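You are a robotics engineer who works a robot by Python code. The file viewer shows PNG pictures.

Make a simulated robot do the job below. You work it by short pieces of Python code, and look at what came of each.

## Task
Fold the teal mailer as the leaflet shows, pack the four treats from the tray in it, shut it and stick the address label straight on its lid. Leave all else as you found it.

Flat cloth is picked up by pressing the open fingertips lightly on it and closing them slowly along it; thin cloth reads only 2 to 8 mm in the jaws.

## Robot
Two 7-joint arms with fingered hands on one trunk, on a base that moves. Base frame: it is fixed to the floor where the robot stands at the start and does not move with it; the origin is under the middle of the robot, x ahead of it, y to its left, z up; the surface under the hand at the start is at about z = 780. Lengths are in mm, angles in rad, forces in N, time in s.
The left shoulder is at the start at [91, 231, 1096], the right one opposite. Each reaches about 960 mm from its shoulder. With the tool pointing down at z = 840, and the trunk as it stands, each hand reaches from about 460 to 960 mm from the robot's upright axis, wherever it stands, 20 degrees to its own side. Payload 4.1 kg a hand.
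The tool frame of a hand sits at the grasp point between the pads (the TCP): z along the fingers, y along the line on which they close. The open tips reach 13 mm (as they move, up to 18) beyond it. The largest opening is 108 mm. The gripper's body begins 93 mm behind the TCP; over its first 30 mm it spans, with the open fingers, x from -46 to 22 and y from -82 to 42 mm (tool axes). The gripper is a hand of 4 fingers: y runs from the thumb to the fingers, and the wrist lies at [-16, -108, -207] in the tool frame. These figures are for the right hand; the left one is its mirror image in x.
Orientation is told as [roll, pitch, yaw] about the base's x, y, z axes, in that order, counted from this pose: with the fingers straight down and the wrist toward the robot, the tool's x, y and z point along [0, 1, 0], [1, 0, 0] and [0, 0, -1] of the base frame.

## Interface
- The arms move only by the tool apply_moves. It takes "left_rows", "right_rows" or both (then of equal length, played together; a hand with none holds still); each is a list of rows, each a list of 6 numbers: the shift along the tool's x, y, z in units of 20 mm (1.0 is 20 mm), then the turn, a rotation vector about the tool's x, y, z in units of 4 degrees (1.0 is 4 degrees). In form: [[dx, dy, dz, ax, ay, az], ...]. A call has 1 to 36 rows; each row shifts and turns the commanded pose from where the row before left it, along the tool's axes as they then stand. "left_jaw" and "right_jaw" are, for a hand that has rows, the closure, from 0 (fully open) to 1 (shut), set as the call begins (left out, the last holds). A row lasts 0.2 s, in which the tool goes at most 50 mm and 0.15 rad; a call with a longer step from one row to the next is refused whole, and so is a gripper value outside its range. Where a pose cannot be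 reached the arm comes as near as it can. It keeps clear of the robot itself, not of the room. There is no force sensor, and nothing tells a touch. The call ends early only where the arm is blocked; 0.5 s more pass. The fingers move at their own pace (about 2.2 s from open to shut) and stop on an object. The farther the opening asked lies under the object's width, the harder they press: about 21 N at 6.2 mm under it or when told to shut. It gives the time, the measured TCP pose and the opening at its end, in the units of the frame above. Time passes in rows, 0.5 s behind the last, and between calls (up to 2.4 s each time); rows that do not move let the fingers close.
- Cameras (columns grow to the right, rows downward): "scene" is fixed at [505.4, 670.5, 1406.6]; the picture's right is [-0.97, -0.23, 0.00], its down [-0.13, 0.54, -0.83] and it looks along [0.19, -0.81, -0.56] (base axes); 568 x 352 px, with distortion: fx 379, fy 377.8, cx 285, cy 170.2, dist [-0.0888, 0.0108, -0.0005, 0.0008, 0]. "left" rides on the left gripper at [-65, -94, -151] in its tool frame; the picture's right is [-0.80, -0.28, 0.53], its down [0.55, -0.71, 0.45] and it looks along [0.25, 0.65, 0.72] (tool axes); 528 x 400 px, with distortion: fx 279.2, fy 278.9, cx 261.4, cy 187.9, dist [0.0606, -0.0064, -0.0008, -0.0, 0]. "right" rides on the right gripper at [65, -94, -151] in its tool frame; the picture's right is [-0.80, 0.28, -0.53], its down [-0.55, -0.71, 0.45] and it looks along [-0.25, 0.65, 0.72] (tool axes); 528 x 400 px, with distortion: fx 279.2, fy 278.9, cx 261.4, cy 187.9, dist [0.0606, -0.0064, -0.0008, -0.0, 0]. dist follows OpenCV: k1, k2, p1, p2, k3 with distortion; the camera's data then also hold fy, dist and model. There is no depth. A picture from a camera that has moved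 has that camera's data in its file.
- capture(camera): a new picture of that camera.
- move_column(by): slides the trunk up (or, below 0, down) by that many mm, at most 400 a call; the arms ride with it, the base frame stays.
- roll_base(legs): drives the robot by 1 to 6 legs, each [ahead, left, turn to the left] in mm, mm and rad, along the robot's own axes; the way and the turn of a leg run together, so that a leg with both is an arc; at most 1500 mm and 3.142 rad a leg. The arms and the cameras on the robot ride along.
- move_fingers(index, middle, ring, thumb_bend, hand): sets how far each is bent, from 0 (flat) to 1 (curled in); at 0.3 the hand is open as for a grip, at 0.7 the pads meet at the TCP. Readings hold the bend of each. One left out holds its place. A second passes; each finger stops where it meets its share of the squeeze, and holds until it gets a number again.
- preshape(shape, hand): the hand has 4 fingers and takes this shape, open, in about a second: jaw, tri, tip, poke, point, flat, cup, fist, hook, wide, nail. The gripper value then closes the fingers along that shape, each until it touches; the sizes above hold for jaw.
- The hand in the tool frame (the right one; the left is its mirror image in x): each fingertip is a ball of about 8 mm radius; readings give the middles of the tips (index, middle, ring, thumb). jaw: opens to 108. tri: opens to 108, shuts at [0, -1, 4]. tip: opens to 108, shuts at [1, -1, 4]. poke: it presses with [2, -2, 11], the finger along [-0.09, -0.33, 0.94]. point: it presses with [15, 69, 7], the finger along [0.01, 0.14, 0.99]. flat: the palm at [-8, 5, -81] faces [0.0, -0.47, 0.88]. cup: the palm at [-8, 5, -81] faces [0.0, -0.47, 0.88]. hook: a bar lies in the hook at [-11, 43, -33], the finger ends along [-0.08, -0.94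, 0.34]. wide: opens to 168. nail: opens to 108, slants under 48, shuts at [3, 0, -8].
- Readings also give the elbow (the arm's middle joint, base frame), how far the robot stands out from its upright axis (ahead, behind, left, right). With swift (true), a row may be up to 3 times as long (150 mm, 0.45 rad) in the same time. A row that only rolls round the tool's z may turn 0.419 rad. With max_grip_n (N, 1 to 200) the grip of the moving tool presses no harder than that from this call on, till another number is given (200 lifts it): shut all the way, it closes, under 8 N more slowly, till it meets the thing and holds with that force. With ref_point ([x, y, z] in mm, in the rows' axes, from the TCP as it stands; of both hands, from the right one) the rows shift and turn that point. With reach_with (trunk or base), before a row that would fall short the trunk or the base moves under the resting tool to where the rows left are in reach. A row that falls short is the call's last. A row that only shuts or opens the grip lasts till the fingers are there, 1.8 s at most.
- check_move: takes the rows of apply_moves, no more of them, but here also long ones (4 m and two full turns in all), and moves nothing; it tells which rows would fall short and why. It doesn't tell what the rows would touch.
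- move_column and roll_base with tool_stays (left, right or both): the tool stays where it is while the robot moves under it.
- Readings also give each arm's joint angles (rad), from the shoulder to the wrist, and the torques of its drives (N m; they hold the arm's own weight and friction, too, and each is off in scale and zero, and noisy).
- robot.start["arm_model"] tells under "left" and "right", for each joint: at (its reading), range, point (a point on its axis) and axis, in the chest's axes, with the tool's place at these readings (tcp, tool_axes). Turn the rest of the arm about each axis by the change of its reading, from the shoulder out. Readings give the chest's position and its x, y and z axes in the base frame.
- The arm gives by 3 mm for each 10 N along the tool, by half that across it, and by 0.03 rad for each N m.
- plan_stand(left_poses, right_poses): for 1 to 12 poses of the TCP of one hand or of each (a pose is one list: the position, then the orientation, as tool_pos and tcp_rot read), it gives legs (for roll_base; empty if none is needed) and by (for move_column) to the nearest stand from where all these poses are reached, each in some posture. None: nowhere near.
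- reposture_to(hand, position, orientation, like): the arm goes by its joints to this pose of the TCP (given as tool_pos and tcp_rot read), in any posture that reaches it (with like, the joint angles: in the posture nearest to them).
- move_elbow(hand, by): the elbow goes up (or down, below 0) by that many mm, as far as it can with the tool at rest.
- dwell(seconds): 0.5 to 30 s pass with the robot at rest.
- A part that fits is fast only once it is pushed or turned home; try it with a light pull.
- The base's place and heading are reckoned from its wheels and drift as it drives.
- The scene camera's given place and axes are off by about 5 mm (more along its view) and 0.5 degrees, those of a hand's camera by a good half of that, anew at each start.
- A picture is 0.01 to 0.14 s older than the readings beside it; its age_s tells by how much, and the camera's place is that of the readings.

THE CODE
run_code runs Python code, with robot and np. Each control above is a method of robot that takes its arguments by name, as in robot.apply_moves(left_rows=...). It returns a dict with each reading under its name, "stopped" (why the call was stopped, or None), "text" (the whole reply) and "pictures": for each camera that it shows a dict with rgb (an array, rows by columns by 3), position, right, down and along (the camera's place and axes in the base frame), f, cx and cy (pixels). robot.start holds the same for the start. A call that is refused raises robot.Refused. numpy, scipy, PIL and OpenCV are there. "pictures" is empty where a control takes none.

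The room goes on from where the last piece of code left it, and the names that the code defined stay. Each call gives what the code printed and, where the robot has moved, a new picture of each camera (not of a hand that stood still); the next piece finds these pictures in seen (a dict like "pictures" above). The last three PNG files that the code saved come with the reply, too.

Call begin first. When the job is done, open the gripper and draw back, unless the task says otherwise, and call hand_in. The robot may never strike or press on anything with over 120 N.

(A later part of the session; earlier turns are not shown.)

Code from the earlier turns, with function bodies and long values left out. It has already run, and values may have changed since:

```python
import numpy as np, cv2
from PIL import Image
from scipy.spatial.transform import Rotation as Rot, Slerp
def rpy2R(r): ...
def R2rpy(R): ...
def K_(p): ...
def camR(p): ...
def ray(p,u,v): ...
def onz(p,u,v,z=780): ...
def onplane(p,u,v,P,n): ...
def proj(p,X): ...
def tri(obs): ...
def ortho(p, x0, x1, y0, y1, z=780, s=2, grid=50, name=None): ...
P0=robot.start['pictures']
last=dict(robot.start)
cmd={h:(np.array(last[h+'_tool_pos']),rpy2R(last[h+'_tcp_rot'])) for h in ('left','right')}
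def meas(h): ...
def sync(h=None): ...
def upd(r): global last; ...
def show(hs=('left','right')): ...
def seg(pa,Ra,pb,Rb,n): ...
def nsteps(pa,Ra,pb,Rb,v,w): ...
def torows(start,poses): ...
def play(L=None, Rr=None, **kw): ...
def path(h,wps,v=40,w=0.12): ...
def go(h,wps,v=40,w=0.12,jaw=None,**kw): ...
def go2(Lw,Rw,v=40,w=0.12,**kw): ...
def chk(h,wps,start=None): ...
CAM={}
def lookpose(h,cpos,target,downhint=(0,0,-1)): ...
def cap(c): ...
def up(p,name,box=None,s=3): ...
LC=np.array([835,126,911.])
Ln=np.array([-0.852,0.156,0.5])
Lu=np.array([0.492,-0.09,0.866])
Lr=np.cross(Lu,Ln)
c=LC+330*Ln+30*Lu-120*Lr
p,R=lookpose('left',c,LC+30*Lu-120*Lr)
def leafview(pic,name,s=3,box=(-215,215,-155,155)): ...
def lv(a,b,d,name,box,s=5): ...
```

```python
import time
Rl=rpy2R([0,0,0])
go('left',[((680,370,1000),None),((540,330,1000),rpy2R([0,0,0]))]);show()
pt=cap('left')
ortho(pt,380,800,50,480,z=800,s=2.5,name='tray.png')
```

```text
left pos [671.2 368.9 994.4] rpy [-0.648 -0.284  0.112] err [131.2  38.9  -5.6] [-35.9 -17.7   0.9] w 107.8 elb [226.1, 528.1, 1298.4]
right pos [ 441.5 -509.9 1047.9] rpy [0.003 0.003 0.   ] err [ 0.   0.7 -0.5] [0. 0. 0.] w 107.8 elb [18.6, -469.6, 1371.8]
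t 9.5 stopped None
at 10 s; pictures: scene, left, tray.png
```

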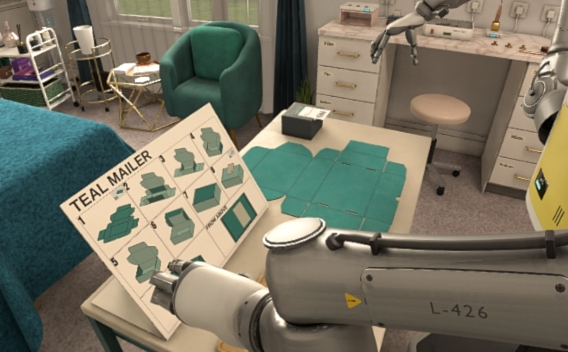

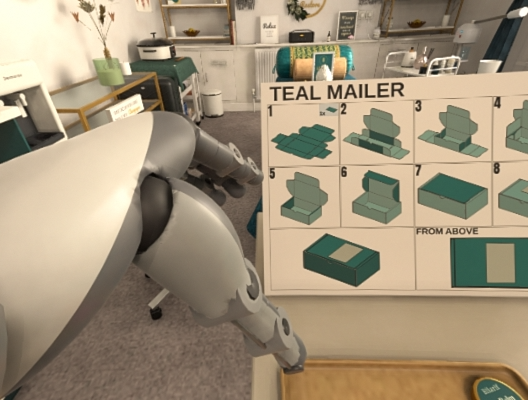

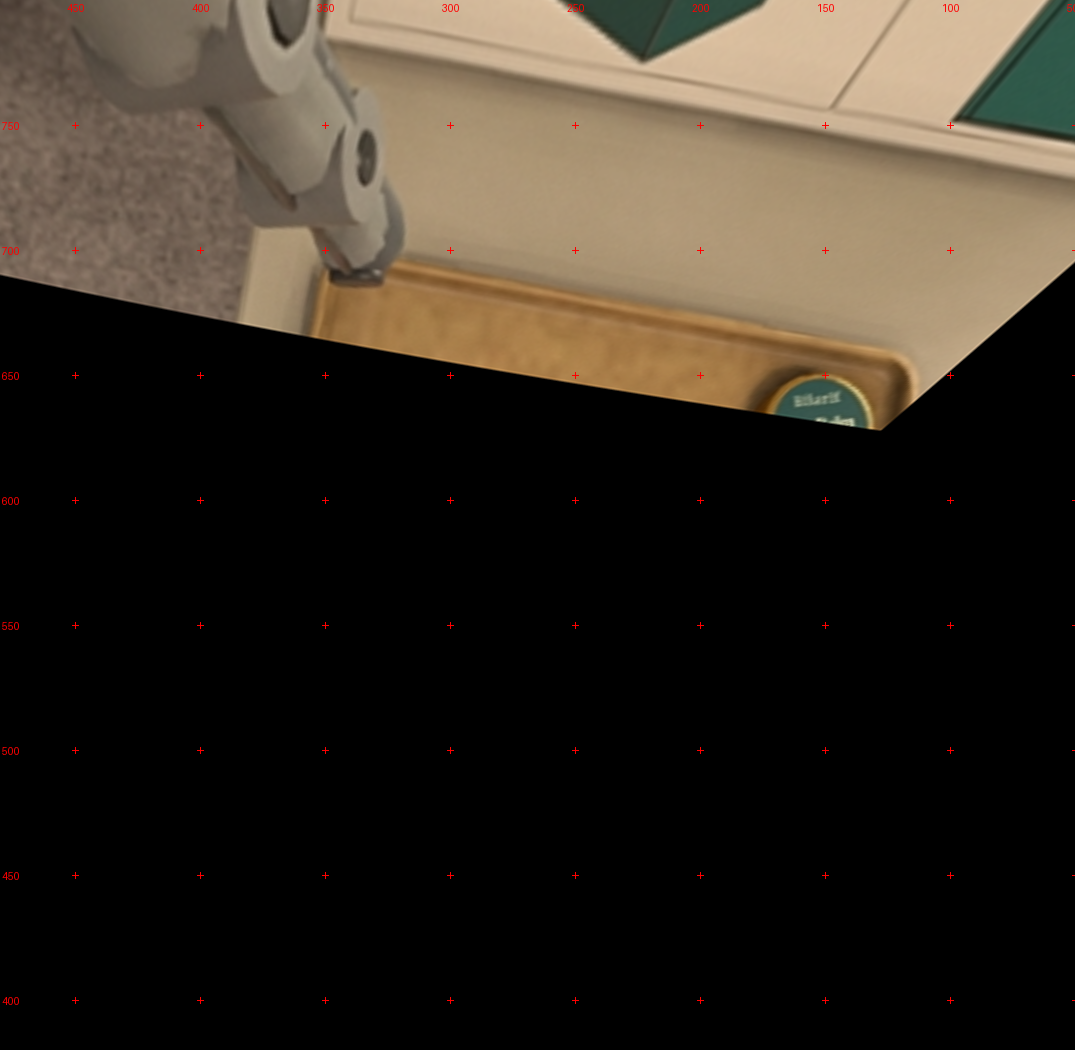

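```python
sync()
print(last['left_joint angles'],last['chest position'],last['chest axes'])
print(chk('left',[((540,330,1000),rpy2R([0,0,0]))]))
AM=robot.start['arm_model']
def fk(h,q,full=False):
    m=AM[h];R=np.eye(3);t=np.zeros(3);pts=[];axs=[]
    for i in range(7):
        a=np.array(m['axis'][i]);a=a/np.linalg.norm(a);c=np.array(m['point'][i])
        pts.append(R@c+t);axs.append(R@a)
        Ri=Rot.from_rotvec(a*(q[i]-m['at'][i])).as_matrix()
        t=t+R@(c-Ri@c);R=R@Ri
    p=R@np.array(m['tcp'])+t;T=R@np.array(m['tool_axes']).T
    return (p,T,np.array(pts),np.array(axs)) if full else (p,T)
def chest(): return np.array(last['chest position']),np.array(last['chest axes']).T
cp,cR=chest()
for h in ('left','right'):
    p,T,pts,axs=fk(h,last[h+'_joint angles'],True)
    print(cp+cR@p,last[h+'_tool_pos'],R2rpy(cR@T),last[h+'_tcp_rot'])
    print((pts-p)@T, axs@T)
    print(pts@cR.T+cp,last[h+'_elbow'])
```

```text
[2.327, 1.456, -2.585, 1.738, -2.777, -0.161, -0.764] [2.9, 0.4, 1068.0] [[1.0, 0.0001, -0.0027], [-0.0001, 1.0, -0.0001], [0.0027, 0.0001, 1.0]]
left hand would fall short: row 1 (row 1: joint 3, 5 at its end (1 is at the shoulder); short by 136.0 mm and 0.698 rad; another posture of the arm reaches the last pose; with reach_with the robot looks for a place from which the rows are in reach)
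left fingertips at the last pose, as now bent (base frame): [[602.0, 320.0, 998.0], [603.0, 339.0, 998.0], [603.0, 357.0, 1002.0], [480.0, 336.0, 1000.0]]
[668.64706941 370.57333418 996.48725549] [671.2, 368.9, 994.4] [-0.65037225 -0.28603123  0.11298797] [-0.648, -0.284, 0.112]
[[-253.50827462 -572.79783658 -112.48013789]
 [-221.61424045 -541.0882865  -170.78159698]
 [-180.62050478 -481.8419756  -260.24514346]
 [ -79.5489315  -318.96899706 -450.3080605 ]
 [ -55.77391048 -226.30761518 -395.45825827]
 [  16.17316221 -108.18066744 -206.97927392]
 [  16.22846     -75.06907    -163.03552   ]] [[-6.03787876e-01 -1.86074439e-01  7.75151842e-01]
 [-6.31744174e-01 -4.81367275e-01 -6.07666511e-01]
 [-3.56717164e-01 -5.15470650e-01  7.79168351e-01]
 [ 9.18089692e-01 -3.47592338e-01  1.90389108e-01]
 [-1.10991260e-01 -6.86514967e-01 -7.18624364e-01]
 [-7.22039791e-01  5.52471944e-01 -4.16393723e-01]
 [-6.95020729e-06 -6.01860671e-01 -7.98620579e-01]]
[[  69.58377     168.10669    1068.00314   ]
 [  85.37344114  230.96963636 1102.93745593]
 [ 119.06002628  322.13979524 1164.14848924]
 [ 227.01987511  531.15535094 1296.50981251]
 [ 333.23208872  528.82393192 1266.96664658]
 [ 506.50853898  491.25752263 1114.59854549]
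 [ 550.88065124  469.55816392 1090.35784973]] [226.1, 528.1, 1298.4]
[ 437.69917898 -507.45897578 1050.42142798] [441.5, -509.9, 1047.9] [-0.00107435 -0.00017211 -0.00072173] [0.003, 0.003, 0.0]
[[ 343.98421582 -368.33126907  -18.64796054]
 [ 270.78053461 -360.73997379  -20.0287025 ]
 [ 206.66997573 -386.06781258 -111.83248656]
 [  39.63594816 -419.23022757 -321.24317832]
 [ -11.2799786  -325.95805579 -291.73462656]
 [ -16.14214066 -108.20289914 -206.87934632]
 [ -16.20219     -75.11276    -163.01879   ]] [[-9.55050232e-01  7.45324667e-04 -2.96462791e-01]
 [-1.03535699e-01 -9.37878313e-01  3.31187292e-01]
 [-5.58767167e-01 -2.20642896e-01 -7.99448912e-01]
 [ 6.23531961e-01  5.23741383e-01 -5.80441179e-01]
 [-2.61747310e-01  8.39422414e-01  4.76328660e-01]
 [ 8.26115402e-01  4.49994614e-01 -3.39176319e-01]
 [ 4.98095709e-05  6.01876455e-01  7.98607730e-01]]
[[  69.61852    -163.19325    1068.63627   ]
 [  77.1561512  -236.4004969  1070.09689124]
 [  51.76610806 -300.39391301 1161.96396263]
 [  18.44643981 -467.17821194 1371.54558965]
 [ 111.68576548 -518.19226265 1342.10817834]
 [ 329.45007672 -523.30125604 1257.29679694]
 [ 362.54738931 -523.43211449 1213.44257506]] [18.6, -469.6, 1371.8]
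at 10 s; pictures: scene
```

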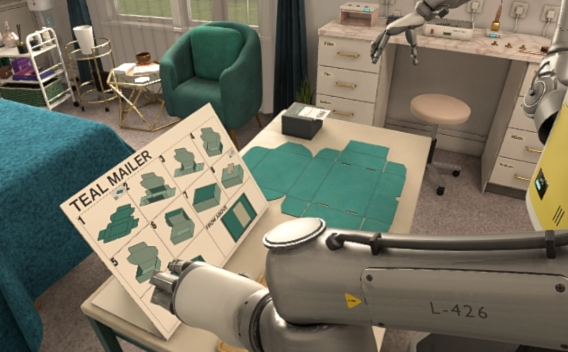

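```python
RG=np.array(AM['left']['range'])
def jac(h,q):
    p,T,pts,axs=fk(h,q,True)
    return p,T,np.vstack([np.cross(axs,p-pts).T/300,axs.T]),pts
def ik(h,P,R,q0,it=60,center=0.0,ch=None):
    cp,cR=ch or chest();P=cR.T@(np.array(P)-cp);R=cR.T@R;q=np.array(q0,float)
    mid=RG.mean(1);half=(RG[:,1]-RG[:,0])/2
    for k in range(it):
        p,T,J,pts=jac(h,q)
        e=np.r_[(P-p)/300,Rot.from_matrix(R@T.T).as_rotvec()]
        Jp=J.T@np.linalg.inv(J@J.T+1e-3*np.eye(6))
        dq=Jp@e
        if center and k<it-8:
            z=(q-mid)/half; dq+=(np.eye(7)-np.linalg.pinv(J)@J)@(-center*z**5)
        m=np.abs(dq).max()
        if m>0.4: dq*=0.4/m
        q=np.clip(q+dq,RG[:,0],RG[:,1])
        if not center and np.linalg.norm(e)<2e-4: break
    p,T,J,pts=jac(h,q)
    e=np.r_[(P-p)/300,Rot.from_matrix(R@T.T).as_rotvec()]
    return q,np.linalg.norm(e),pts@cR.T+cp
def margin(q): return np.minimum(q-RG[:,0],RG[:,1]-q).min()
def iks(h,P,R,n=16,ch=None,pr=True):
    rng=np.random.default_rng(0);S=[]
    for i in range(n):
        q,e,pts=ik(h,P,R,rng.uniform(RG[:,0]*0.8,RG[:,1]*0.8),it=70,center=0.5,ch=ch)
        if e<5e-3 and all(np.abs(q-s[0]).max()>0.3 for s in S): S.append((q,pts))
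    S.sort(key=lambda s:-margin(s[0]))
    if pr:
        for q,pts in S: print(h,q.round(2),'m',round(margin(q),2),'elb',pts[3].round(),'wr',pts[5].round())
    return S
t=time.time()
iks('left',(540,330,1000),rpy2R([0,0,0]));print(time.time()-t)
iks('left',(560,60,800),rpy2R([0,0,0]));print()
iks('left',(560,60,800),rpy2R([0,0,-1.57]));print()
iks('right',(560,-60,800),rpy2R([0,0,0]));print()
iks('right',(560,-60,800),rpy2R([0,0,1.57]));
```

```text
left [ 1.46  1.65 -1.15  2.02 -1.67  1.19 -2.35] m 0.49 elb [ 204.  587. 1194.] wr [ 432.  346. 1207.]
left [-0.57  2.28  0.63  1.91 -1.4   0.79 -2.41] m 0.28 elb [ 171.  531. 1297.] wr [ 432.  346. 1207.]
left [-0.46  2.28  0.52  2.31  1.37 -0.78  1.25] m 0.2 elb [ 158.  532. 1301.] wr [ 432.  346. 1207.]
left [ 2.17 -0.22  1.97  2.03 -1.31 -1.45 -1.38] m 0.18 elb [ 380.   19. 1230.] wr [ 432.  346. 1207.]
left [ 1.12  1.63 -0.83  2.4   1.28 -1.3   1.16] m 0.11 elb [ 202.  597. 1157.] wr [ 432.  346. 1207.]
left [ 2.19 -0.25  2.11  2.41  1.95  1.46  1.39] m 0.1 elb [ 374.    8. 1224.] wr [ 432.  346. 1207.]
0.9419472217559814
left [ 1.68  0.78 -1.68  1.97 -2.17  1.21 -1.4 ] m 0.54 elb [ 443.  367. 1168.] wr [ 452.   76. 1007.]
left [ 0.52  0.02 -0.54  2.1  -0.12 -2.    0.64] m 0.01 elb [286. 214. 747.] wr [ 452.   76. 1007.]

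left [ 1.41  0.94 -1.6   1.63 -1.    0.73  2.21] m 0.79 elb [ 413.  445. 1093.] wr [ 576.  168. 1007.]
left [ 1.04  0.85 -0.98  2.01  1.55 -1.09 -0.33] m 0.51 elb [390. 456. 980.] wr [ 576.  168. 1007.]
left [ 2.13  0.53 -2.5   1.67 -2.55 -0.51 -1.93] m 0.07 elb [ 420.  246. 1293.] wr [ 576.  168. 1007.]

right [ 1.67  0.8  -1.67  1.98 -2.18  1.21 -1.4 ] m 0.53 elb [ 442. -368. 1168.] wr [ 452.  -76. 1007.]
right [ 0.53  0.05 -0.55  2.11 -0.09 -2.    0.66] m 0.01 elb [ 289. -220.  749.] wr [ 452.  -76. 1007.]

right [ 1.4   0.95 -1.59  1.63 -1.    0.73  2.2 ] m 0.8 elb [ 411. -444. 1093.] wr [ 576. -168. 1007.]
right [ 1.03  0.86 -0.98  2.01  1.55 -1.09 -0.34] m 0.51 elb [ 387. -454.  981.] wr [ 576. -168. 1007.]
right [ 2.13  0.54 -2.5   1.67 -2.55 -0.51 -1.94] m 0.07 elb [ 420. -245. 1293.] wr [ 576. -168. 1007.]
at 10 s; pictures: none, as the robot has not moved
```

```python
r=upd(robot.move_column(by=120));sync();show()
S=iks('left',(540,300,1100),rpy2R([0,0,-0.3]))
q0=min(S,key=lambda s:np.abs(s[0]-np.array([1.46,1.65,-1.15,2.02,-1.67,1.19,-2.35])).sum())[0]
r=upd(robot.reposture_to(hand='left',position=[540,300,1100],orientation=[0,0,-0.3],like=list(map(float,q0))));sync();show()
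print(r['text'])
```

```text
left pos [ 672.7  367.5 1114.7] rpy [-0.645 -0.283  0.113] err [0. 0. 0.] [0. 0. 0.] w 107.8 elb [226.6, 529.1, 1417.3]
right pos [ 442.8 -509.8 1168. ] rpy [0.003 0.003 0.   ] err [0. 0. 0.] [0. 0. 0.] w 107.8 elb [18.4, -469.6, 1489.1]
t 11.5 stopped None
left [ 1.52  1.64 -1.32  2.01 -1.55  0.98 -2.66] m 0.35 elb [ 209.  584. 1317.] wr [ 441.  347. 1307.]
left [ 1.27  1.61 -1.01  2.   -1.58  1.07 -2.66] m 0.35 elb [ 215.  590. 1290.] wr [ 441.  347. 1307.]
left [ 1.94  1.64 -1.84  2.01 -1.5   0.84 -2.66] m 0.34 elb [ 202.  572. 1358.] wr [ 441.  347. 1307.]
left [-0.57  2.28  0.58  2.3   1.42 -0.6   0.96] m 0.21 elb [ 172.  531. 1416.] wr [ 441.  347. 1307.]
left [ 2.19 -0.19  2.07  2.01 -1.29 -1.54 -1.65] m 0.21 elb [ 380.   25. 1360.] wr [ 441.  347. 1307.]
left [-0.72  2.28  0.71  1.9  -1.26  0.65 -2.79] m 0.21 elb [ 185.  536. 1402.] wr [ 441.  347. 1307.]
left [ 0.98  1.57 -0.71  2.39  1.33 -1.18  0.88] m 0.12 elb [ 213.  598. 1251.] wr [ 441.  347. 1307.]
left pos [ 540.   301.3 1099.3] rpy [-0.002  0.005 -0.298] err [0. 0. 0.] [0. 0. 0.] w 107.8 elb [206.0, 583.9, 1315.1]
right pos [ 440.5 -509.4 1168.9] rpy [0.003 0.003 0.   ] err [0. 0. 0.] [0. 0. 0.] w 107.8 elb [18.1, -471.0, 1491.8]
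t 14.1 stopped None
clock: 14.1
left_tool_pos: [540.0, 301.3, 1099.3]
left_tcp_rot: [-0.002, 0.005, -0.298]
left_grip_width: 107.8
left_shape: jaw
left_bend: [0.3, 0.3, 0.3, 0.3]
left_fingertips: [[-9.4, 61.4, 4.1], [9.8, 62.1, 3.3], [28.7, 62.0, -0.4], [7.2, -61.0, 1.9]]
left_joint angles: [1.463, 1.644, -1.255, 2.014, -1.55, 0.993, -2.658]
left_joint torques: [11.74, 8.3, 9.47, -0.43, 0.6, -0.85, 0.11]
left_elbow: [206.0, 583.9, 1315.1]
right_tool_pos: [440.5, -509.4, 1168.9]
right_tcp_rot: [0.003, 0.003, 0.0]
right_grip_width: 107.8
right_shape: jaw
right_bend: [0.3, 0.3, 0.3, 0.3]
right_fingertips: [[9.0, 60.9, 3.0], [-9.6, 62.1, 4.0], [-27.7, 61.8, 0.8], [-7.4, -61.3, 2.9]]
right_joint angles: [0.354, 2.56, -0.845, 2.004, -0.328, 0.483, 2.546]
right_joint torques: [5.69, 15.73, 6.62, -4.9, 1.01, -0.66, -0.13]
right_elbow: [18.1, -471.0, 1491.8]
trunk travel left (down, up): [-695.0, 245.0]
robot x, y, heading: [-1.0, 1.1, 0.002]
stands out: [624.0, 289.0, 664.0, 637.0]
chest position: [3.0, 0.4, 1190.9]
chest axes: [[1.0, 0.0, -0.0024], [0.0, 1.0, 0.0001], [0.0024, -0.0001, 1.0]]
at 14 s; pictures: scene, right, left
```

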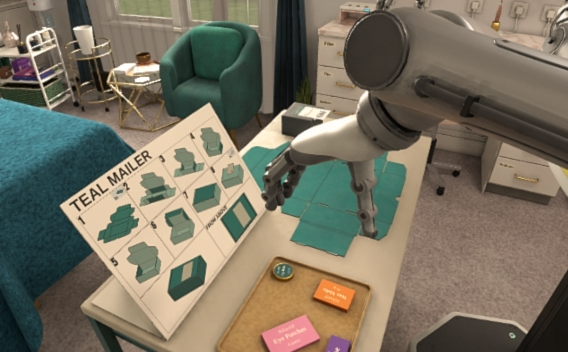

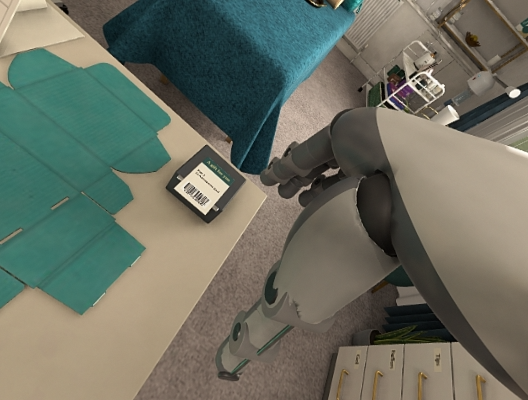

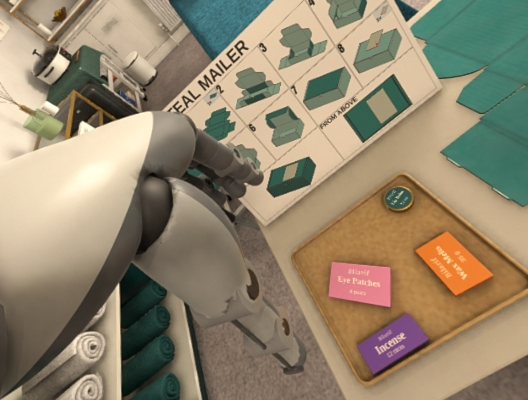

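```python
ptray0=seen['left']; pr0=seen['right']
def play(L=None,Rr=None,quiet=False,**kw):
    n=max(len(L or []),len(Rr or []))
    tr={}
    if L: tr['left']=list(L)+[L[-1]]*(n-len(L))
    if Rr: tr['right']=list(Rr)+[Rr[-1]]*(n-len(Rr))
    for i in range(0,n,36):
        a=dict(kw) if i==0 else {k:v for k,v in kw.items() if 'jaw' not in k}
        for h in tr: a[h+'_rows']=torows(cmd[h],tr[h][i:i+36])
        r=upd(robot.apply_moves(**a))
        for h in tr: cmd[h]=tr[h][i:i+36][-1]
        extra=[l for l in r['text'].split('\n') if not any(l.startswith(k) for k in ('clock','left_','right_','trunk travel','robot x','stands out','chest '))]
        if extra: print('TEXT',extra)
        bad=r['stopped'] or any(np.linalg.norm(meas(h)[0]-cmd[h][0])>25 for h in tr) or any('short' in l for l in extra)
        if bad:
            print('STOPPED',r['stopped']); show(tuple(tr))
            for h in tr: sync(h)
            raise RuntimeError('move ended early')
    return r
r=upd(robot.roll_base(legs=[[-50,-95,0],[0,0,-0.182]]));sync();show();print(last['robot x, y, heading'])
```

```text
left pos [ 537.7  100.4 1099.2] rpy [-0.004  0.006 -0.484] err [0. 0. 0.] [0. 0. 0.] w 107.8 elb [257.7, 439.1, 1314.4]
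right pos [ 289.1 -676.6 1168.5] rpy [ 0.001  0.002 -0.186] err [0. 0. 0.] [0. 0. 0.] w 107.8 elb [-119.5, -565.2, 1489.4]
t 16.1 stopped None
[-50.5, -97.3, -0.185]
at 16 s; pictures: scene, right, left
```

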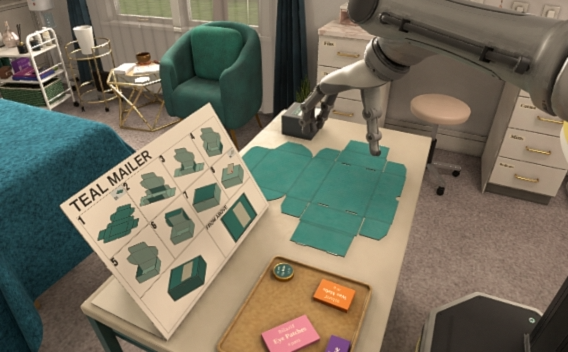

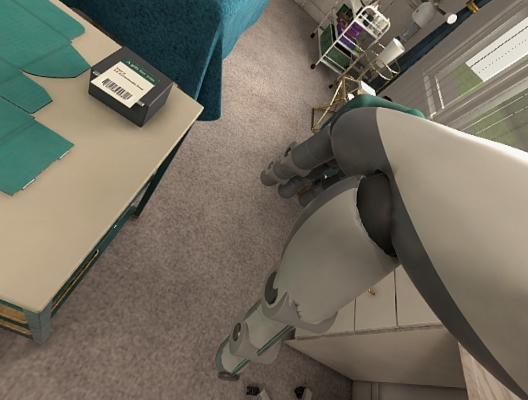

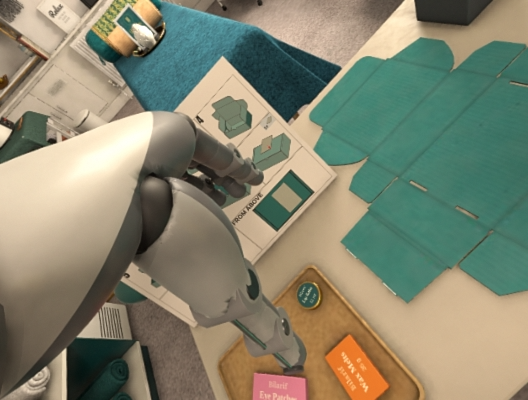

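```python
WO=np.array([530.,-198.,780.]);WYAW=-0.181;WR=Rot.from_euler('z',WYAW).as_matrix()
def meas(h): return WR.T@(np.array(last[h+'_tool_pos'])-WO),WR.T@rpy2R(last[h+'_tcp_rot'])
def chest(): return WR.T@(np.array(last['chest position'])-WO),WR.T@np.array(last['chest axes']).T
def W(pic):
    if pic.get('inW'): return pic
    q=dict(pic);q['position']=WR.T@(np.array(pic['position'])-WO)
    for k in ('right','down','along'): q[k]=WR.T@np.array(pic[k])
    q['inW']=True
    return q
def cap(c):
    r=upd(robot.capture(camera=c)); return W(r['pictures'][c])
def tips(h):
    p,R=meas(h); return p+np.array(last[h+'_fingertips'])@R.T
def show(hs=('left','right')):
    for h in hs:
        p,R=meas(h); dp=p-cmd[h][0]; dr=Rot.from_matrix(R@cmd[h][1].T).as_rotvec()
        print(h,'pos',p.round(1),'rpy',np.degrees(R2rpy(R)).round(1),'err',dp.round(1),np.degrees(dr).round(1),'w',last[h+'_grip_width'],'elb',(WR.T@(np.array(last[h+'_elbow'])-WO)).round(),'q',np.round(last[h+'_joint angles'],2))
    print('t',last['clock'],'stopped',last['stopped'])
def D(r,p,y): return rpy2R(np.radians([r,p,y]))
def repost(h,p,R,like):
    q,e,pts=ik(h,p,R,like,it=70,center=0.3)
    print('repost q',q.round(2),e)
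    r=upd(robot.reposture_to(hand=h,position=[float(a) for a in WO+WR@np.array(p,float)],orientation=[float(a) for a in R2rpy(WR@R)],like=[float(a) for a in q]))
    cmd[h]=(np.array(p,float),R); show([h]); return r
sync();show();print(chest())
iks('right',(-50,-300,320),D(0,0,20))
repost('right',(-50,-300,320),D(0,0,20),[1.46,1.65,-1.25,2.02,-1.55,1.0,-2.6])
```

```text
left pos [-46.1 294.9 319.2] rpy [ -0.2   0.3 -17.4] err [0. 0. 0.] [0. 0. 0.] w 107.8 elb [-383.  578.  534.] q [ 1.46  1.64 -1.26  2.01 -1.55  0.99 -2.66]
right pos [-150.8 -514.1  388.5] rpy [ 0.1  0.1 -0.3] err [0. 0. 0.] [0. 0. 0.] w 107.8 elb [-573. -478.  709.] q [ 0.36  2.56 -0.84  2.   -0.33  0.48  2.55]
t 16.1 stopped None
(array([-586.14324249,   -1.84371403,  409.1       ]), array([[ 1.00000325,  0.00537387,  0.00286099],
       [-0.00537387,  1.00000325,  0.00103187],
       [-0.0028    , -0.0011    ,  1.        ]]))
right [ 1.19  1.6  -0.93  1.99 -1.56  1.06 -2.74] m 0.27 elb [-376. -590.  503.] wr [-146. -352.  527.]
right [ 1.46  1.64 -1.27  2.   -1.51  0.96 -2.74] m 0.26 elb [-383. -584.  534.] wr [-146. -352.  527.]
right [ 2.19 -0.17  2.09  2.   -1.29 -1.56 -1.7 ] m 0.23 elb [-206.  -30.  583.] wr [-146. -352.  527.]
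right [-0.58  2.28  0.58  2.29  1.47 -0.57  0.87] m 0.23 elb [-420. -529.  638.] wr [-146. -352.  527.]
right [ 0.95  1.56 -0.68  2.38  1.36 -1.16  0.81] m 0.14 elb [-380. -597.  469.] wr [-146. -352.  527.]
right [-0.76  2.26  0.74  1.89 -1.21  0.64 -2.89] m 0.11 elb [-406. -537.  618.] wr [-146. -352.  527.]
repost q [ 1.31  1.62 -1.08  1.99 -1.53  1.02 -2.74] 9.06852398398073e-16
right pos [ -49.7 -299.5  321. ] rpy [ 0.1  0.3 20.1] err [0.3 0.5 1. ] [-0.   0.3  0.1] w 107.8 elb [-376. -592.  513.] q [ 1.26  1.61 -1.01  2.   -1.55  1.05 -2.72]
t 22.2 stopped None
at 22 s; pictures: scene, right
```

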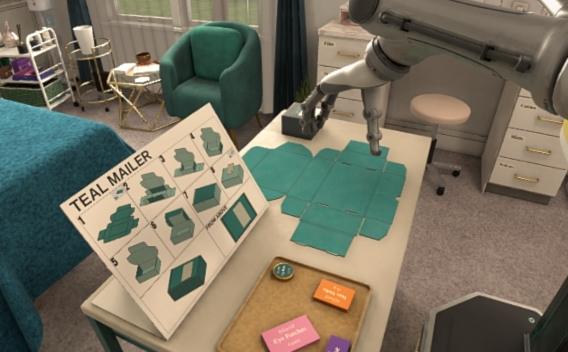

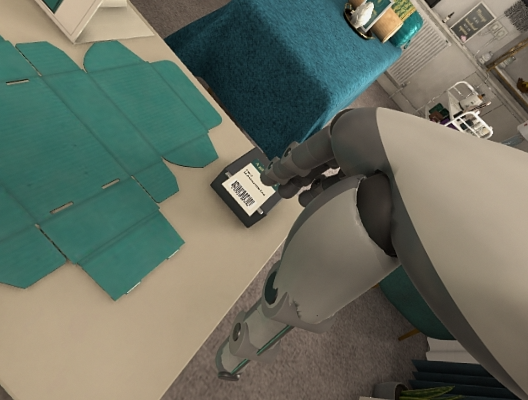

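```python
r=upd(robot.move_column(by=-110));sync()
MIR=np.diag([1,-1,1.])
def mir(p,R): return MIR@np.array(p,float), MIR@R@np.diag([-1,1,1.])
SV=[]
def both(p,R,**kw):  # pose given for right hand
    return go2([mir(p,R)],[(p,R)],**kw)
for p,R in [((-60,-220,200),D(0,0,20)),((0,-200,130),D(0,15,35)),((-120,-170,130),D(0,10,15)),((150,-200,220),D(0,10,30))]:
    if p[0]>100: go('right',[(p,R)]); SV.append(('right',meas('right'),cap('right')));continue
    both(p,R);show()
    for h in ('left','right'): SV.append((h,meas(h),cap(h)))
go('right',[((-60,-220,200),D(0,0,20))])
ims=[ortho(s[2],-200,380,-300,300,z=2,s=1.2) for s in SV]
Wd,Hd=ims[0].size
M=Image.new('RGB',(Wd*2,Hd*2))
for i in range(4): M.paste(ims[i],((i%2)*Wd,(i//2)*Hd))
M.save('sv1.png')
M=Image.new('RGB',(Wd*2,Hd*2))
for i in range(3): M.paste(ims[4+i],((i%2)*Wd,(i//2)*Hd))
M.save('sv2.png')
```

```text
TEXT ["left joints allow a turn about the tool's z of: [0.349, -5.934]", "right joints allow a turn about the tool's z of: [5.934, -0.349]"]
left pos [-59.6 218.9 197.7] rpy [  0.1   0.2 -19.7] err [ 0.4 -1.1 -2.3] [0.2 0.1 0.3] w 107.8 elb [-326.  556.  421.] q [ 1.51  1.49 -1.23  2.11 -1.68  1.06 -2.43]
right pos [ -60.1 -219.1  198.1] rpy [ 0.1 -0.1 19.9] err [-0.1  0.9 -1.9] [ 0.1 -0.  -0.1] w 107.8 elb [-316. -568.  391.] q [ 1.36  1.43 -1.03  2.11 -1.71  1.16 -2.42]
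t 25.2 stopped None
TEXT ["left joints allow a turn about the tool's z of: [0.0, -6.283]", "right joints allow a turn about the tool's z of: [6.283, 0.0]"]
left pos [  0.8 200.7 127.4] rpy [ -0.1  15.  -35.1] err [ 0.8  0.7 -2.6] [-0.1  0.1 -0.1] w 107.8 elb [-237.  505.  381.] q [ 1.45  1.21 -1.33  1.72 -1.5   1.13 -2.92]
right pos [   1.9 -199.5  128.9] rpy [ 0.2 15.  35.1] err [ 1.9  0.5 -1.1] [0.2 0.1 0.1] w 107.8 elb [-229. -511.  344.] q [ 1.34  1.14 -1.14  1.7  -1.58  1.24 -2.9 ]
t 27.1 stopped None
TEXT ["left joints allow a turn about the tool's z of: [0.524, -5.585]", "right joints allow a turn about the tool's z of: [5.76, -0.524]"]
left pos [-120.1  167.9  129.8] rpy [  0.    9.9 -15. ] err [-0.1 -2.1 -0.2] [-0.  -0.1  0. ] w 107.8 elb [-265.  519.  411.] q [ 1.53  1.3  -1.33  2.24 -1.79  1.22 -2.06]
right pos [-120.3 -171.6  130.4] rpy [-0.1  9.6 15.4] err [-0.3 -1.6  0.4] [ 0.  -0.4  0.4] w 107.8 elb [-258. -528.  378.] q [ 1.4   1.25 -1.16  2.23 -1.81  1.32 -2.07]
t 29.1 stopped None
TEXT ['right hand out of reach, approached as far as the arm can: row 7 (row 7: joint 7 at its end (1 is at the shoulder); short by 3.0 mm and 0.0 rad)', "right joints allow a turn about the tool's z of: [2.443, 0.0]"]
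STOPPED None
right pos [ 112.2 -196.8  205.6] rpy [ 0.2  9.9 28.2] err [-37.8   3.2 -14.4] [ 0.2  0.  -1.8] w 107.8 elb [-193. -462.  370.] q [ 1.47  1.01 -1.1   1.32 -1.56  1.29 -3.01]
t 31.1 stopped None
Traceback (most recent call last):
  File "code13", line 9, in <module>
    if p[0]>100: go('right',[(p,R)]); SV.append(('right',meas('right'),cap('right')));continue
                 ~~^^^^^^^^^^^^^^^^^
  File "code3", line 54, in go
    return play(P,None,**kw) if h=='left' else play(None,P,**kw)
                                               ~~~~^^^^^^^^^^^^^
  File "code11", line 19, in play
    raise RuntimeError('move ended early')
RuntimeError: move ended early
at 31 s; pictures: scene, right, left
```

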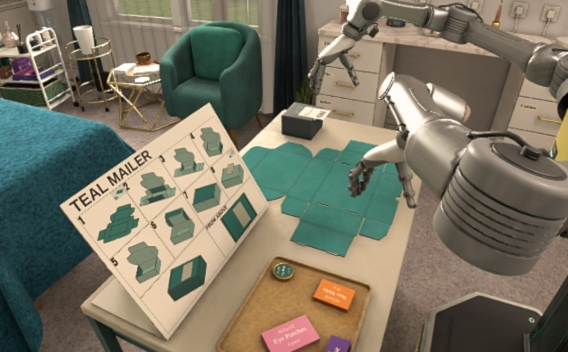

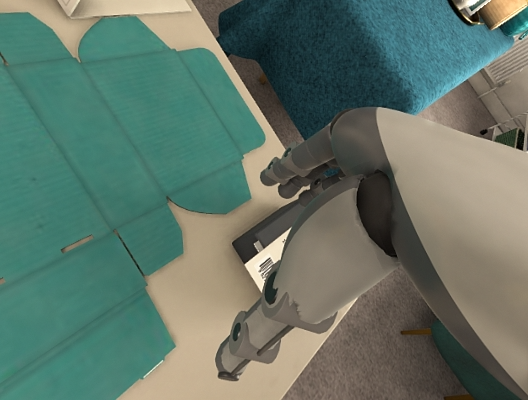

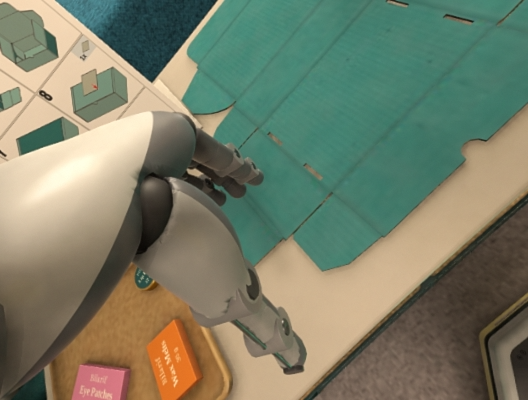

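```python
SV.append(('right',meas('right'),cap('right')))
ims=[ortho(s[2],-200,380,-300,300,z=2,s=1.2) for s in SV]
Wd,Hd=ims[0].size
M=Image.new('RGB',(Wd*2,Hd*2))
for i in range(4): M.paste(ims[i],((i%2)*Wd,(i//2)*Hd))
M.save('sv1.png')
M=Image.new('RGB',(Wd*2,Hd*2))
for i in range(3): M.paste(ims[4+i],((i%2)*Wd,(i//2)*Hd))
M.paste(ortho(W(P0['scene']),-200,380,-300,300,z=2,s=1.2),(Wd,Hd))
M.save('sv2.png')
```

```text
at 31 s; pictures: sv1.png, sv2.png
```

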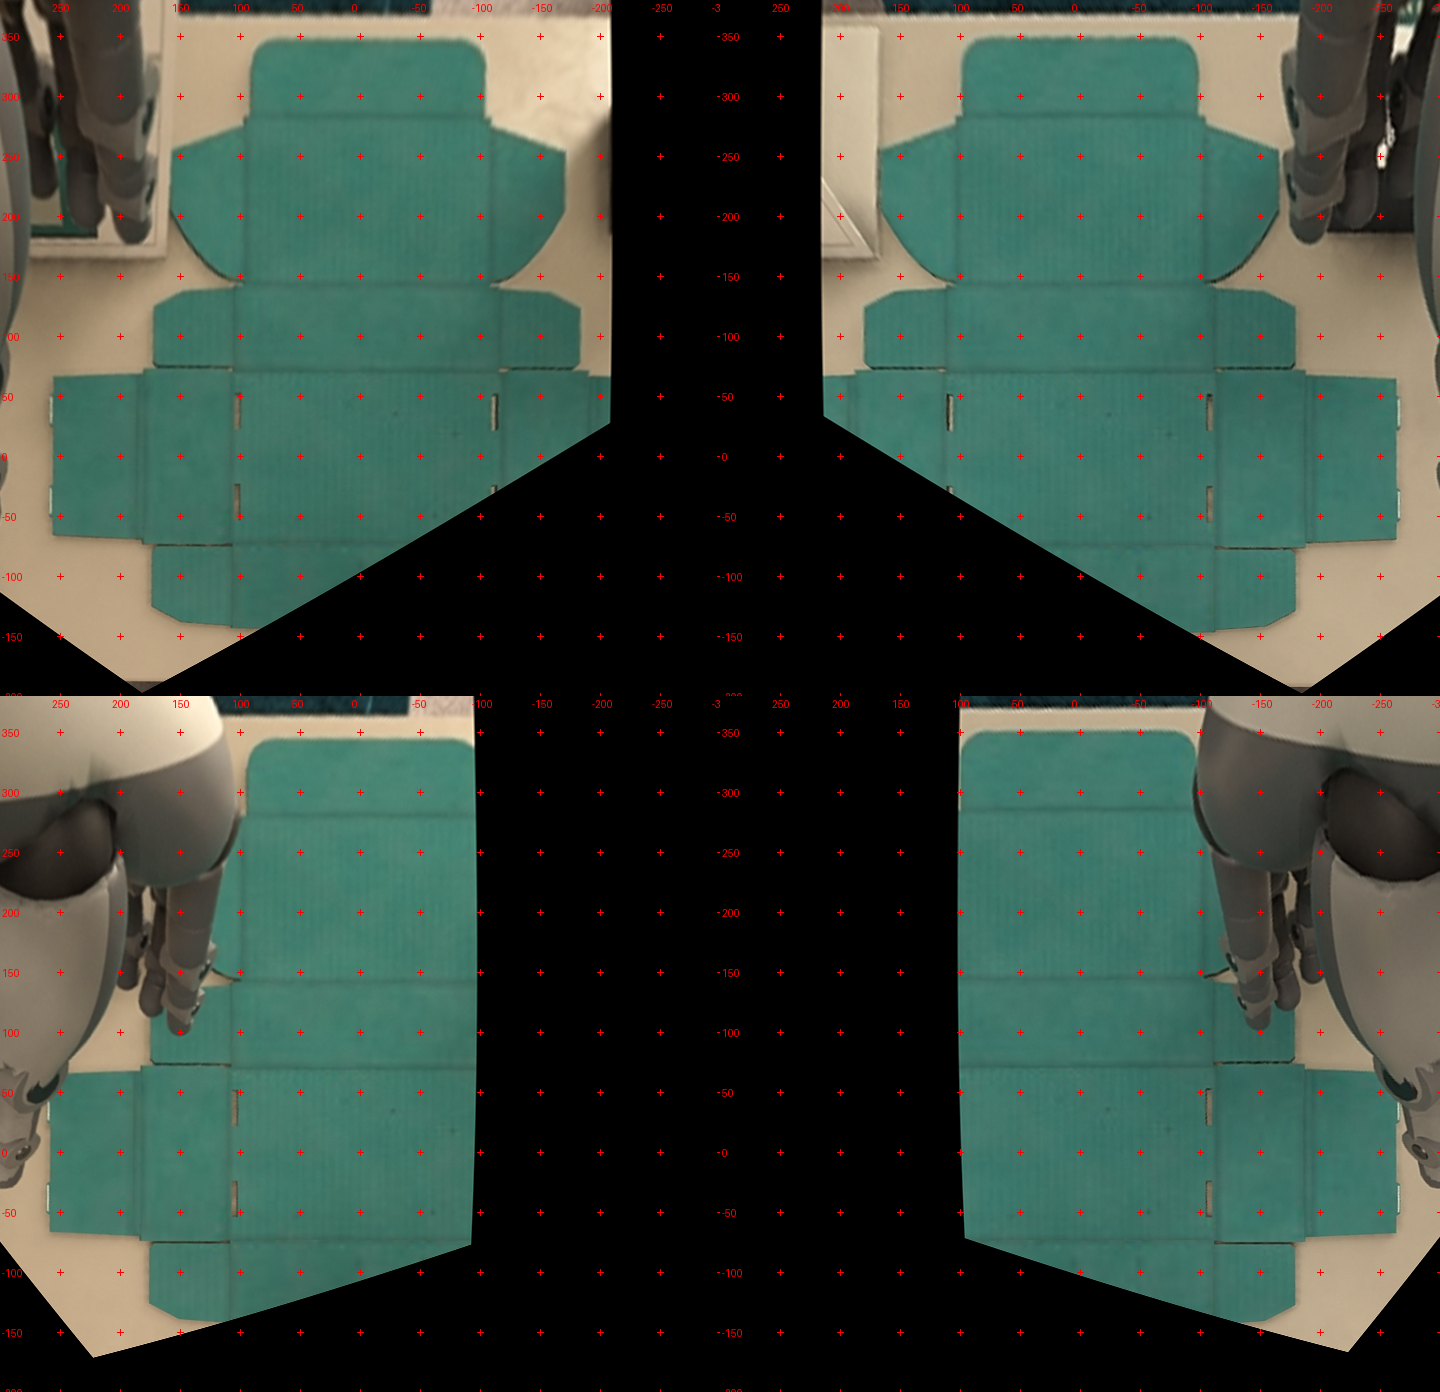

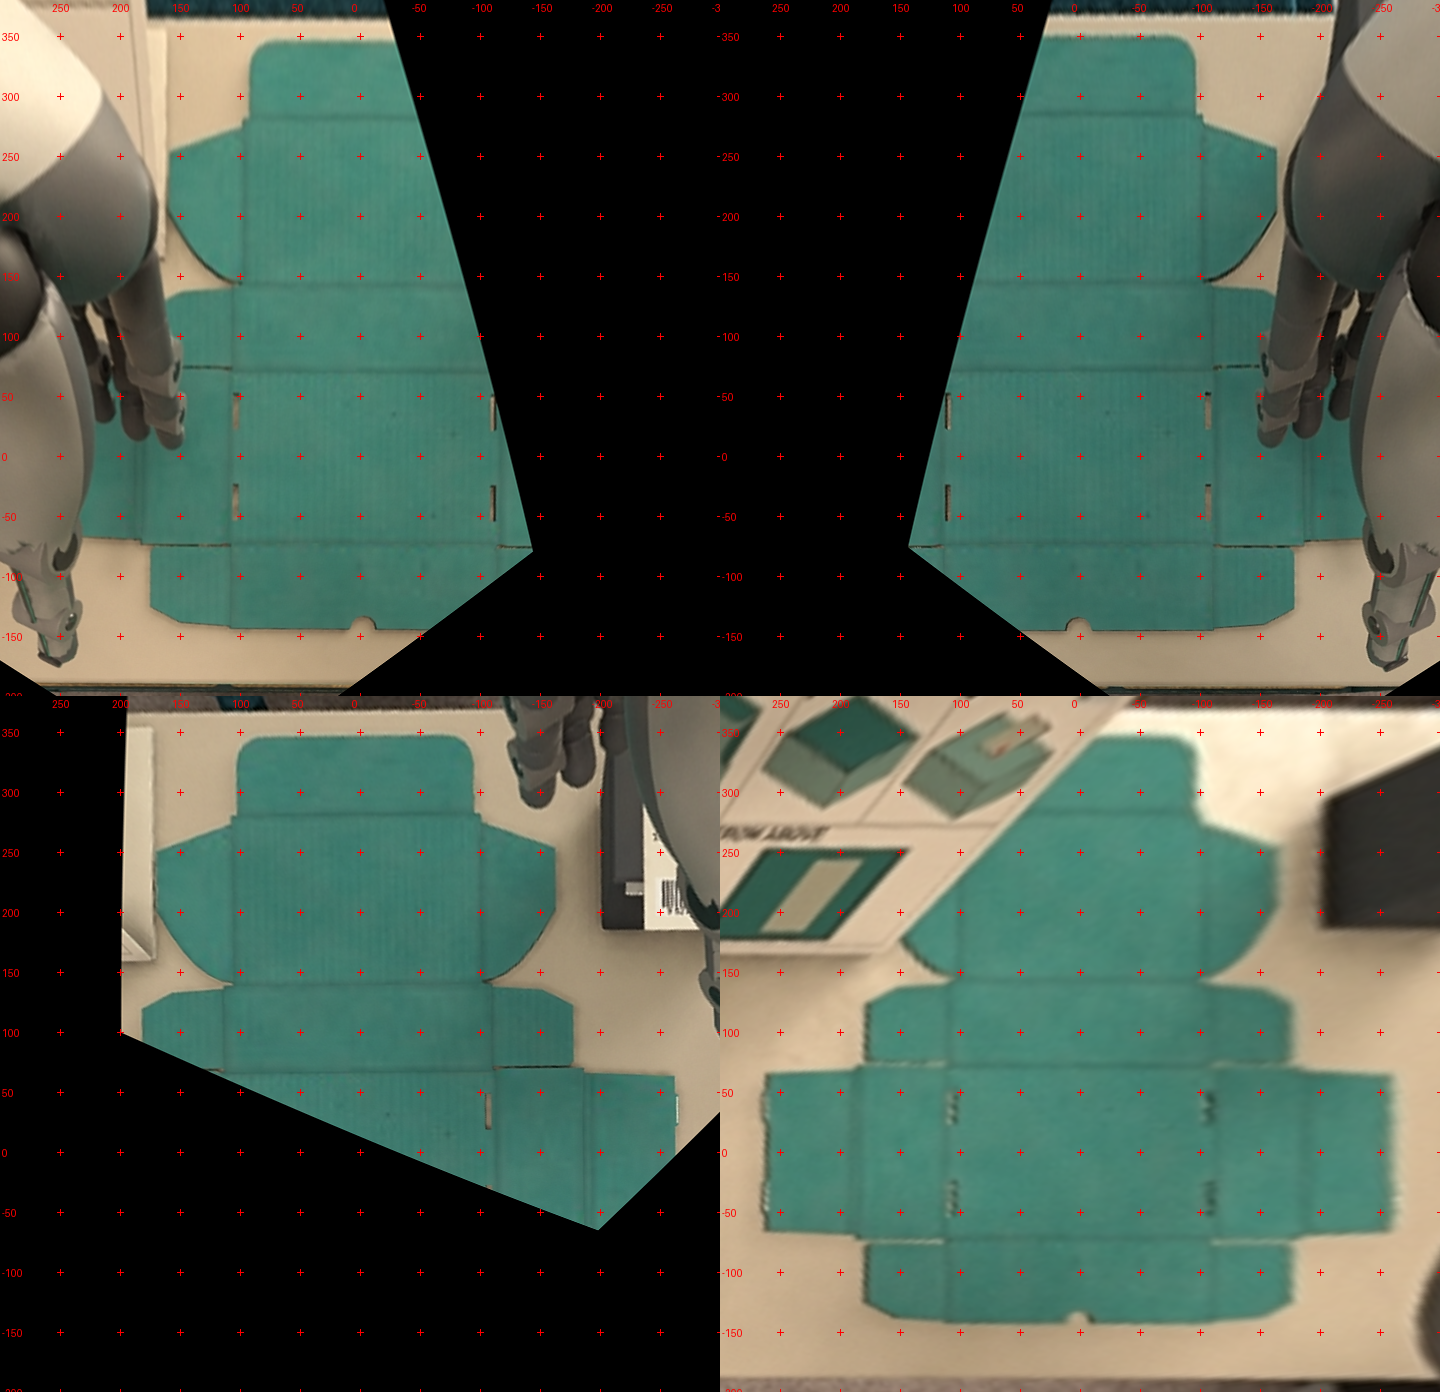

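```python
from scipy.optimize import least_squares
for h,(p,R),c in SV: print(h,(R.T@(c['position']-p)).round(1),np.degrees(Rot.from_matrix(R.T@camR(c)@CAM[h][1].T).as_rotvec()).round(2))
views=[(s[0],s[2]) for s in SV]+[('scene',W(P0['scene']))]
def patch(pic,x,y,half,z=2,s=3):
    xs=np.arange(x+half,x-half-1e-6,-1/s);ys=np.arange(y+half,y-half-1e-6,-1/s);Y,X=np.meshgrid(ys,xs)
    uv=proj(pic,np.stack([X.ravel(),Y.ravel(),np.full(X.size,z)],1)).astype(np.float32)
    H,Wd=pic['rgb'].shape[:2]
    if uv.min()<2 or uv[:,0].max()>Wd-3 or uv[:,1].max()>H-3: return None
    im=cv2.remap(pic['rgb'],uv[:,0].reshape(X.shape),uv[:,1].reshape(X.shape),cv2.INTER_CUBIC).astype(np.float32)
    return cv2.GaussianBlur((im[...,0]-im[...,1])/(im.sum(2)+30)*300,(0,0),2)
F=[(a,s*b) for s in(1,-1) for a,b in [(38,107),(-38,107),(65,261),(-66,261),(71,182),(-73,182),(143,110),(254,164),(280,100),(342,91),(-130,174),(130,174)]]+[(-138,0)]
OBS=[]
for fi,(x,y) in enumerate(F):
    hs=20 if abs(y)==107 else 12
    ps=[(i,patch(v[1],x,y,hs+8)) for i,v in enumerate(views)];ps=[(i,p) for i,p in ps if p is not None]
    best=[]
    for i,p in ps:
        t=p[24:-24,24:-24];res=[]
        if t.std()<3: continue
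        for j,q in ps:
            m=cv2.matchTemplate(q,t,cv2.TM_CCOEFF_NORMED);_,mx,_,loc=cv2.minMaxLoc(m)
            if mx>(0.9 if abs(y)!=107 else 0.7) and 0<loc[0]<48 and 0<loc[1]<48: res.append((j,x-(loc[1]-24)/3,y-(loc[0]-24)/3))
        if len(res)>len(best): best=res
    if len(best)>1:
        for j,xx,yy in best: OBS.append((fi,j,proj(views[j][1],[xx,yy,2])[0]))
    print((x,y),[(j,round(a,1),round(b,1)) for j,a,b in best])
def corr(pic,c):
    q=dict(pic);R=camR(pic);q['position']=pic['position']+R@c[:3];R2=R@Rot.from_rotvec(np.array(c[3:])).as_matrix()
    q['right'],q['down'],q['along']=R2.T;return q
idx={'left':0,'right':1,'scene':2}
def resid(x):
    C=x[:18].reshape(3,6);z=x[18];Pp=x[19:19+2*len(F)].reshape(-1,2);V=x[19+2*len(F):].reshape(-1,6)
    vs=[corr(corr(v[1],C[idx[v[0]]]),V[i]) for i,v in enumerate(views)]
    r=[(proj(vs[j],[*Pp[fi],z])[0]-uv)/0.5 for fi,j,uv in OBS]
    return np.r_[np.ravel(r),(C[:2,:3]/2.5).ravel(),(C[:2,3:]/0.005).ravel(),C[2,:3]/7,C[2,3:]/0.01,(z-2)/4,((Pp-F)/30).ravel(),(V[:,:3]/0.6).ravel(),(V[:,3:]/0.002).ravel()]
x0=np.r_[np.zeros(18),2,np.ravel(F),np.zeros(6*len(views))]
sol=least_squares(resid,x0,loss='soft_l1',x_scale='jac')
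C=sol.x[:18].reshape(3,6);print(C.round(4),sol.x[18]);print(np.c_[F,sol.x[19:19+2*len(F)].reshape(-1,2).round(1)]);print(np.std(resid(sol.x)[:2*len(OBS)])*0.5)
print(sol.x[19+2*len(F):].reshape(-1,6).round(3))
```

```text
left [ -65.3  -92.4 -150.9] [-0.01  0.28 -0.02]
right [  64.3  -94.2 -152.7] [0.03 0.23 0.18]
left [ -65.3  -93.6 -151.1] [ 0.05  0.17 -0.22]
right [  64.5  -92.5 -151.6] [ 0.01  0.12 -0.04]
left [ -64.4  -94.1 -149.9] [0.09 0.42 0.04]
right [  66.1  -93.  -150.5] [0.17 0.14 0.08]
right [  66.6  -94.1 -151.6] [-0.01  0.17 -0.1 ]
(38, 107) [(0, 38.0, 107.0), (1, 36.7, 113.0), (2, 37.3, 109.3), (4, 37.7, 108.0), (7, 38.3, 112.7)]
(-38, 107) [(0, -38.0, 107.0), (2, -38.7, 109.0), (4, -38.3, 108.0), (7, -38.7, 112.7)]
(65, 261) [(0, 65.0, 261.0), (7, 63.7, 266.3)]
(-66, 261) [(0, -66.0, 261.0), (2, -67.0, 263.3), (7, -66.0, 266.0)]
(71, 182) [(0, 71.0, 182.0), (1, 70.0, 189.0), (2, 70.0, 184.3), (7, 70.3, 187.7)]
(-73, 182) [(0, -73.0, 182.0), (2, -74.0, 184.0), (4, -73.0, 183.3), (7, -73.0, 186.3)]
(143, 110) [(0, 143.7, 103.7), (1, 143.0, 110.0), (2, 142.3, 108.0), (4, 143.0, 106.0), (6, 139.0, 112.3), (7, 144.0, 108.3)]
(254, 164) [(1, 254.0, 164.0), (4, 252.3, 156.3), (6, 250.0, 167.3)]
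(280, 100) [(0, 279.3, 93.3), (1, 280.0, 100.0), (2, 278.7, 95.0), (4, 278.0, 94.3), (6, 277.0, 104.3)]
(342, 91) [(0, 341.0, 83.3), (1, 342.0, 91.0), (2, 338.0, 86.3), (4, 339.3, 84.7), (6, 339.3, 96.0)]
(-130, 174) [(0, -130.0, 174.0), (2, -131.0, 176.0), (4, -130.0, 175.3), (7, -130.3, 178.3)]
(130, 174) [(0, 130.7, 169.0), (1, 130.3, 177.0), (6, 125.7, 178.7), (7, 130.0, 174.0)]
(38, -107) [(0, 38.7, -110.7), (1, 38.0, -107.0), (3, 40.0, -106.3), (5, 39.3, -105.7), (6, 36.7, -105.7), (7, 40.7, -101.7)]
(-38, -107) [(1, -38.0, -107.0), (3, -36.7, -106.3), (5, -37.0, -105.7)]
(65, -261) [(1, 65.0, -261.0), (6, 64.0, -259.7), (7, 64.3, -255.7)]
(-66, -261) [(1, -66.0, -261.0), (3, -64.7, -261.0), (7, -62.0, -255.0)]
(71, -182) [(0, 70.3, -184.7), (1, 71.0, -182.0), (3, 72.7, -181.3), (6, 69.7, -180.3), (7, 70.7, -175.0)]
(-73, -182) [(1, -73.0, -182.0), (3, -71.7, -181.7), (5, -71.3, -181.0), (7, -70.0, -176.3)]
(143, -110) [(0, 143.7, -114.7), (1, 144.3, -112.3), (3, 146.3, -111.0), (5, 146.0, -111.7), (6, 143.0, -110.0), (7, 143.7, -103.0)]
(254, -164) [(0, 252.3, -169.0), (1, 254.0, -164.0), (5, 256.0, -162.3), (6, 253.3, -161.0), (7, 252.0, -159.7)]
(280, -100) [(0, 277.0, -105.0), (1, 280.0, -100.0), (5, 281.3, -98.3), (6, 279.0, -96.7), (7, 276.3, -95.3)]
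(342, -91) [(0, 339.3, -97.3), (1, 342.0, -91.0), (3, 344.7, -90.0), (5, 343.3, -89.0), (6, 341.0, -87.0), (7, 337.7, -89.0)]
(-130, -174) [(1, -130.0, -174.0), (5, -128.3, -173.0), (7, -126.7, -168.7)]
(130, -174) [(0, 130.3, -180.0), (1, 131.3, -176.0), (3, 122.7, -175.3), (6, 130.0, -174.0), (7, 131.7, -171.3)]
(-138, 0) [(4, -138.0, 0.0), (5, -139.0, 4.3), (7, -137.0, 4.3)]
[[-6.1080e-01  5.3930e-01 -2.6740e-01 -1.0000e-03 -1.1000e-03 -3.3000e-03]
 [-2.4200e-01 -4.6160e-01  3.7619e+00 -3.1000e-03  1.5000e-03  1.1000e-03]
 [ 5.8000e-03 -2.9670e-01 -1.4670e-01  2.3000e-03  1.5000e-03 -5.0000e-04]] 3.117597560999929
[[  38.   107.    37.4  109.6]
 [ -38.   107.   -38.4  109.2]
 [  65.   261.    63.5  263.3]
 [ -66.   261.   -67.   262.9]
 [  71.   182.    70.1  184.5]
 [ -73.   182.   -73.7  183.9]
 [ 143.   110.   142.5  107.2]
 [ 254.   164.   251.5  159.1]
 [ 280.   100.   277.8   96.7]
 [ 342.    91.   338.6   87.6]
 [-130.   174.  -130.5  175.7]
 [ 130.   174.   129.4  171.9]
 [  38.  -107.    39.  -107.5]
 [ -38.  -107.   -36.4 -107.4]
 [  65.  -261.    64.7 -259.9]
 [ -66.  -261.   -64.1 -259.7]
 [  71.  -182.    71.1 -181.5]
 [ -73.  -182.   -70.9 -181.5]
 [ 143.  -110.   144.1 -112.5]
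 [ 254.  -164.   252.1 -164.2]
 [ 280.  -100.   277.4 -100.9]
 [ 342.   -91.   338.6  -92.2]
 [-130.  -174.  -127.4 -173.5]
 [ 130.  -174.   130.3 -176. ]
 [-138.     0.  -137.5    1.1]]
0.4839115823513549
[[-0.355  0.439 -0.168 -0.002 -0.001  0.   ]
 [-0.181 -0.52   0.433  0.002 -0.001 -0.001]
 [ 0.195 -0.326  0.075  0.001  0.001  0.   ]
 [-0.423  0.091 -0.434 -0.    -0.001 -0.   ]
 [ 0.087 -0.038  0.072  0.    -0.    -0.001]
 [ 0.204  0.105 -0.157  0.     0.001 -0.   ]
 [ 0.365  0.18   0.305 -0.004  0.001  0.005]
 [ 0.    -0.002 -0.001  0.     0.    -0.   ]]
at 31 s; pictures: none, as the robot has not moved
```

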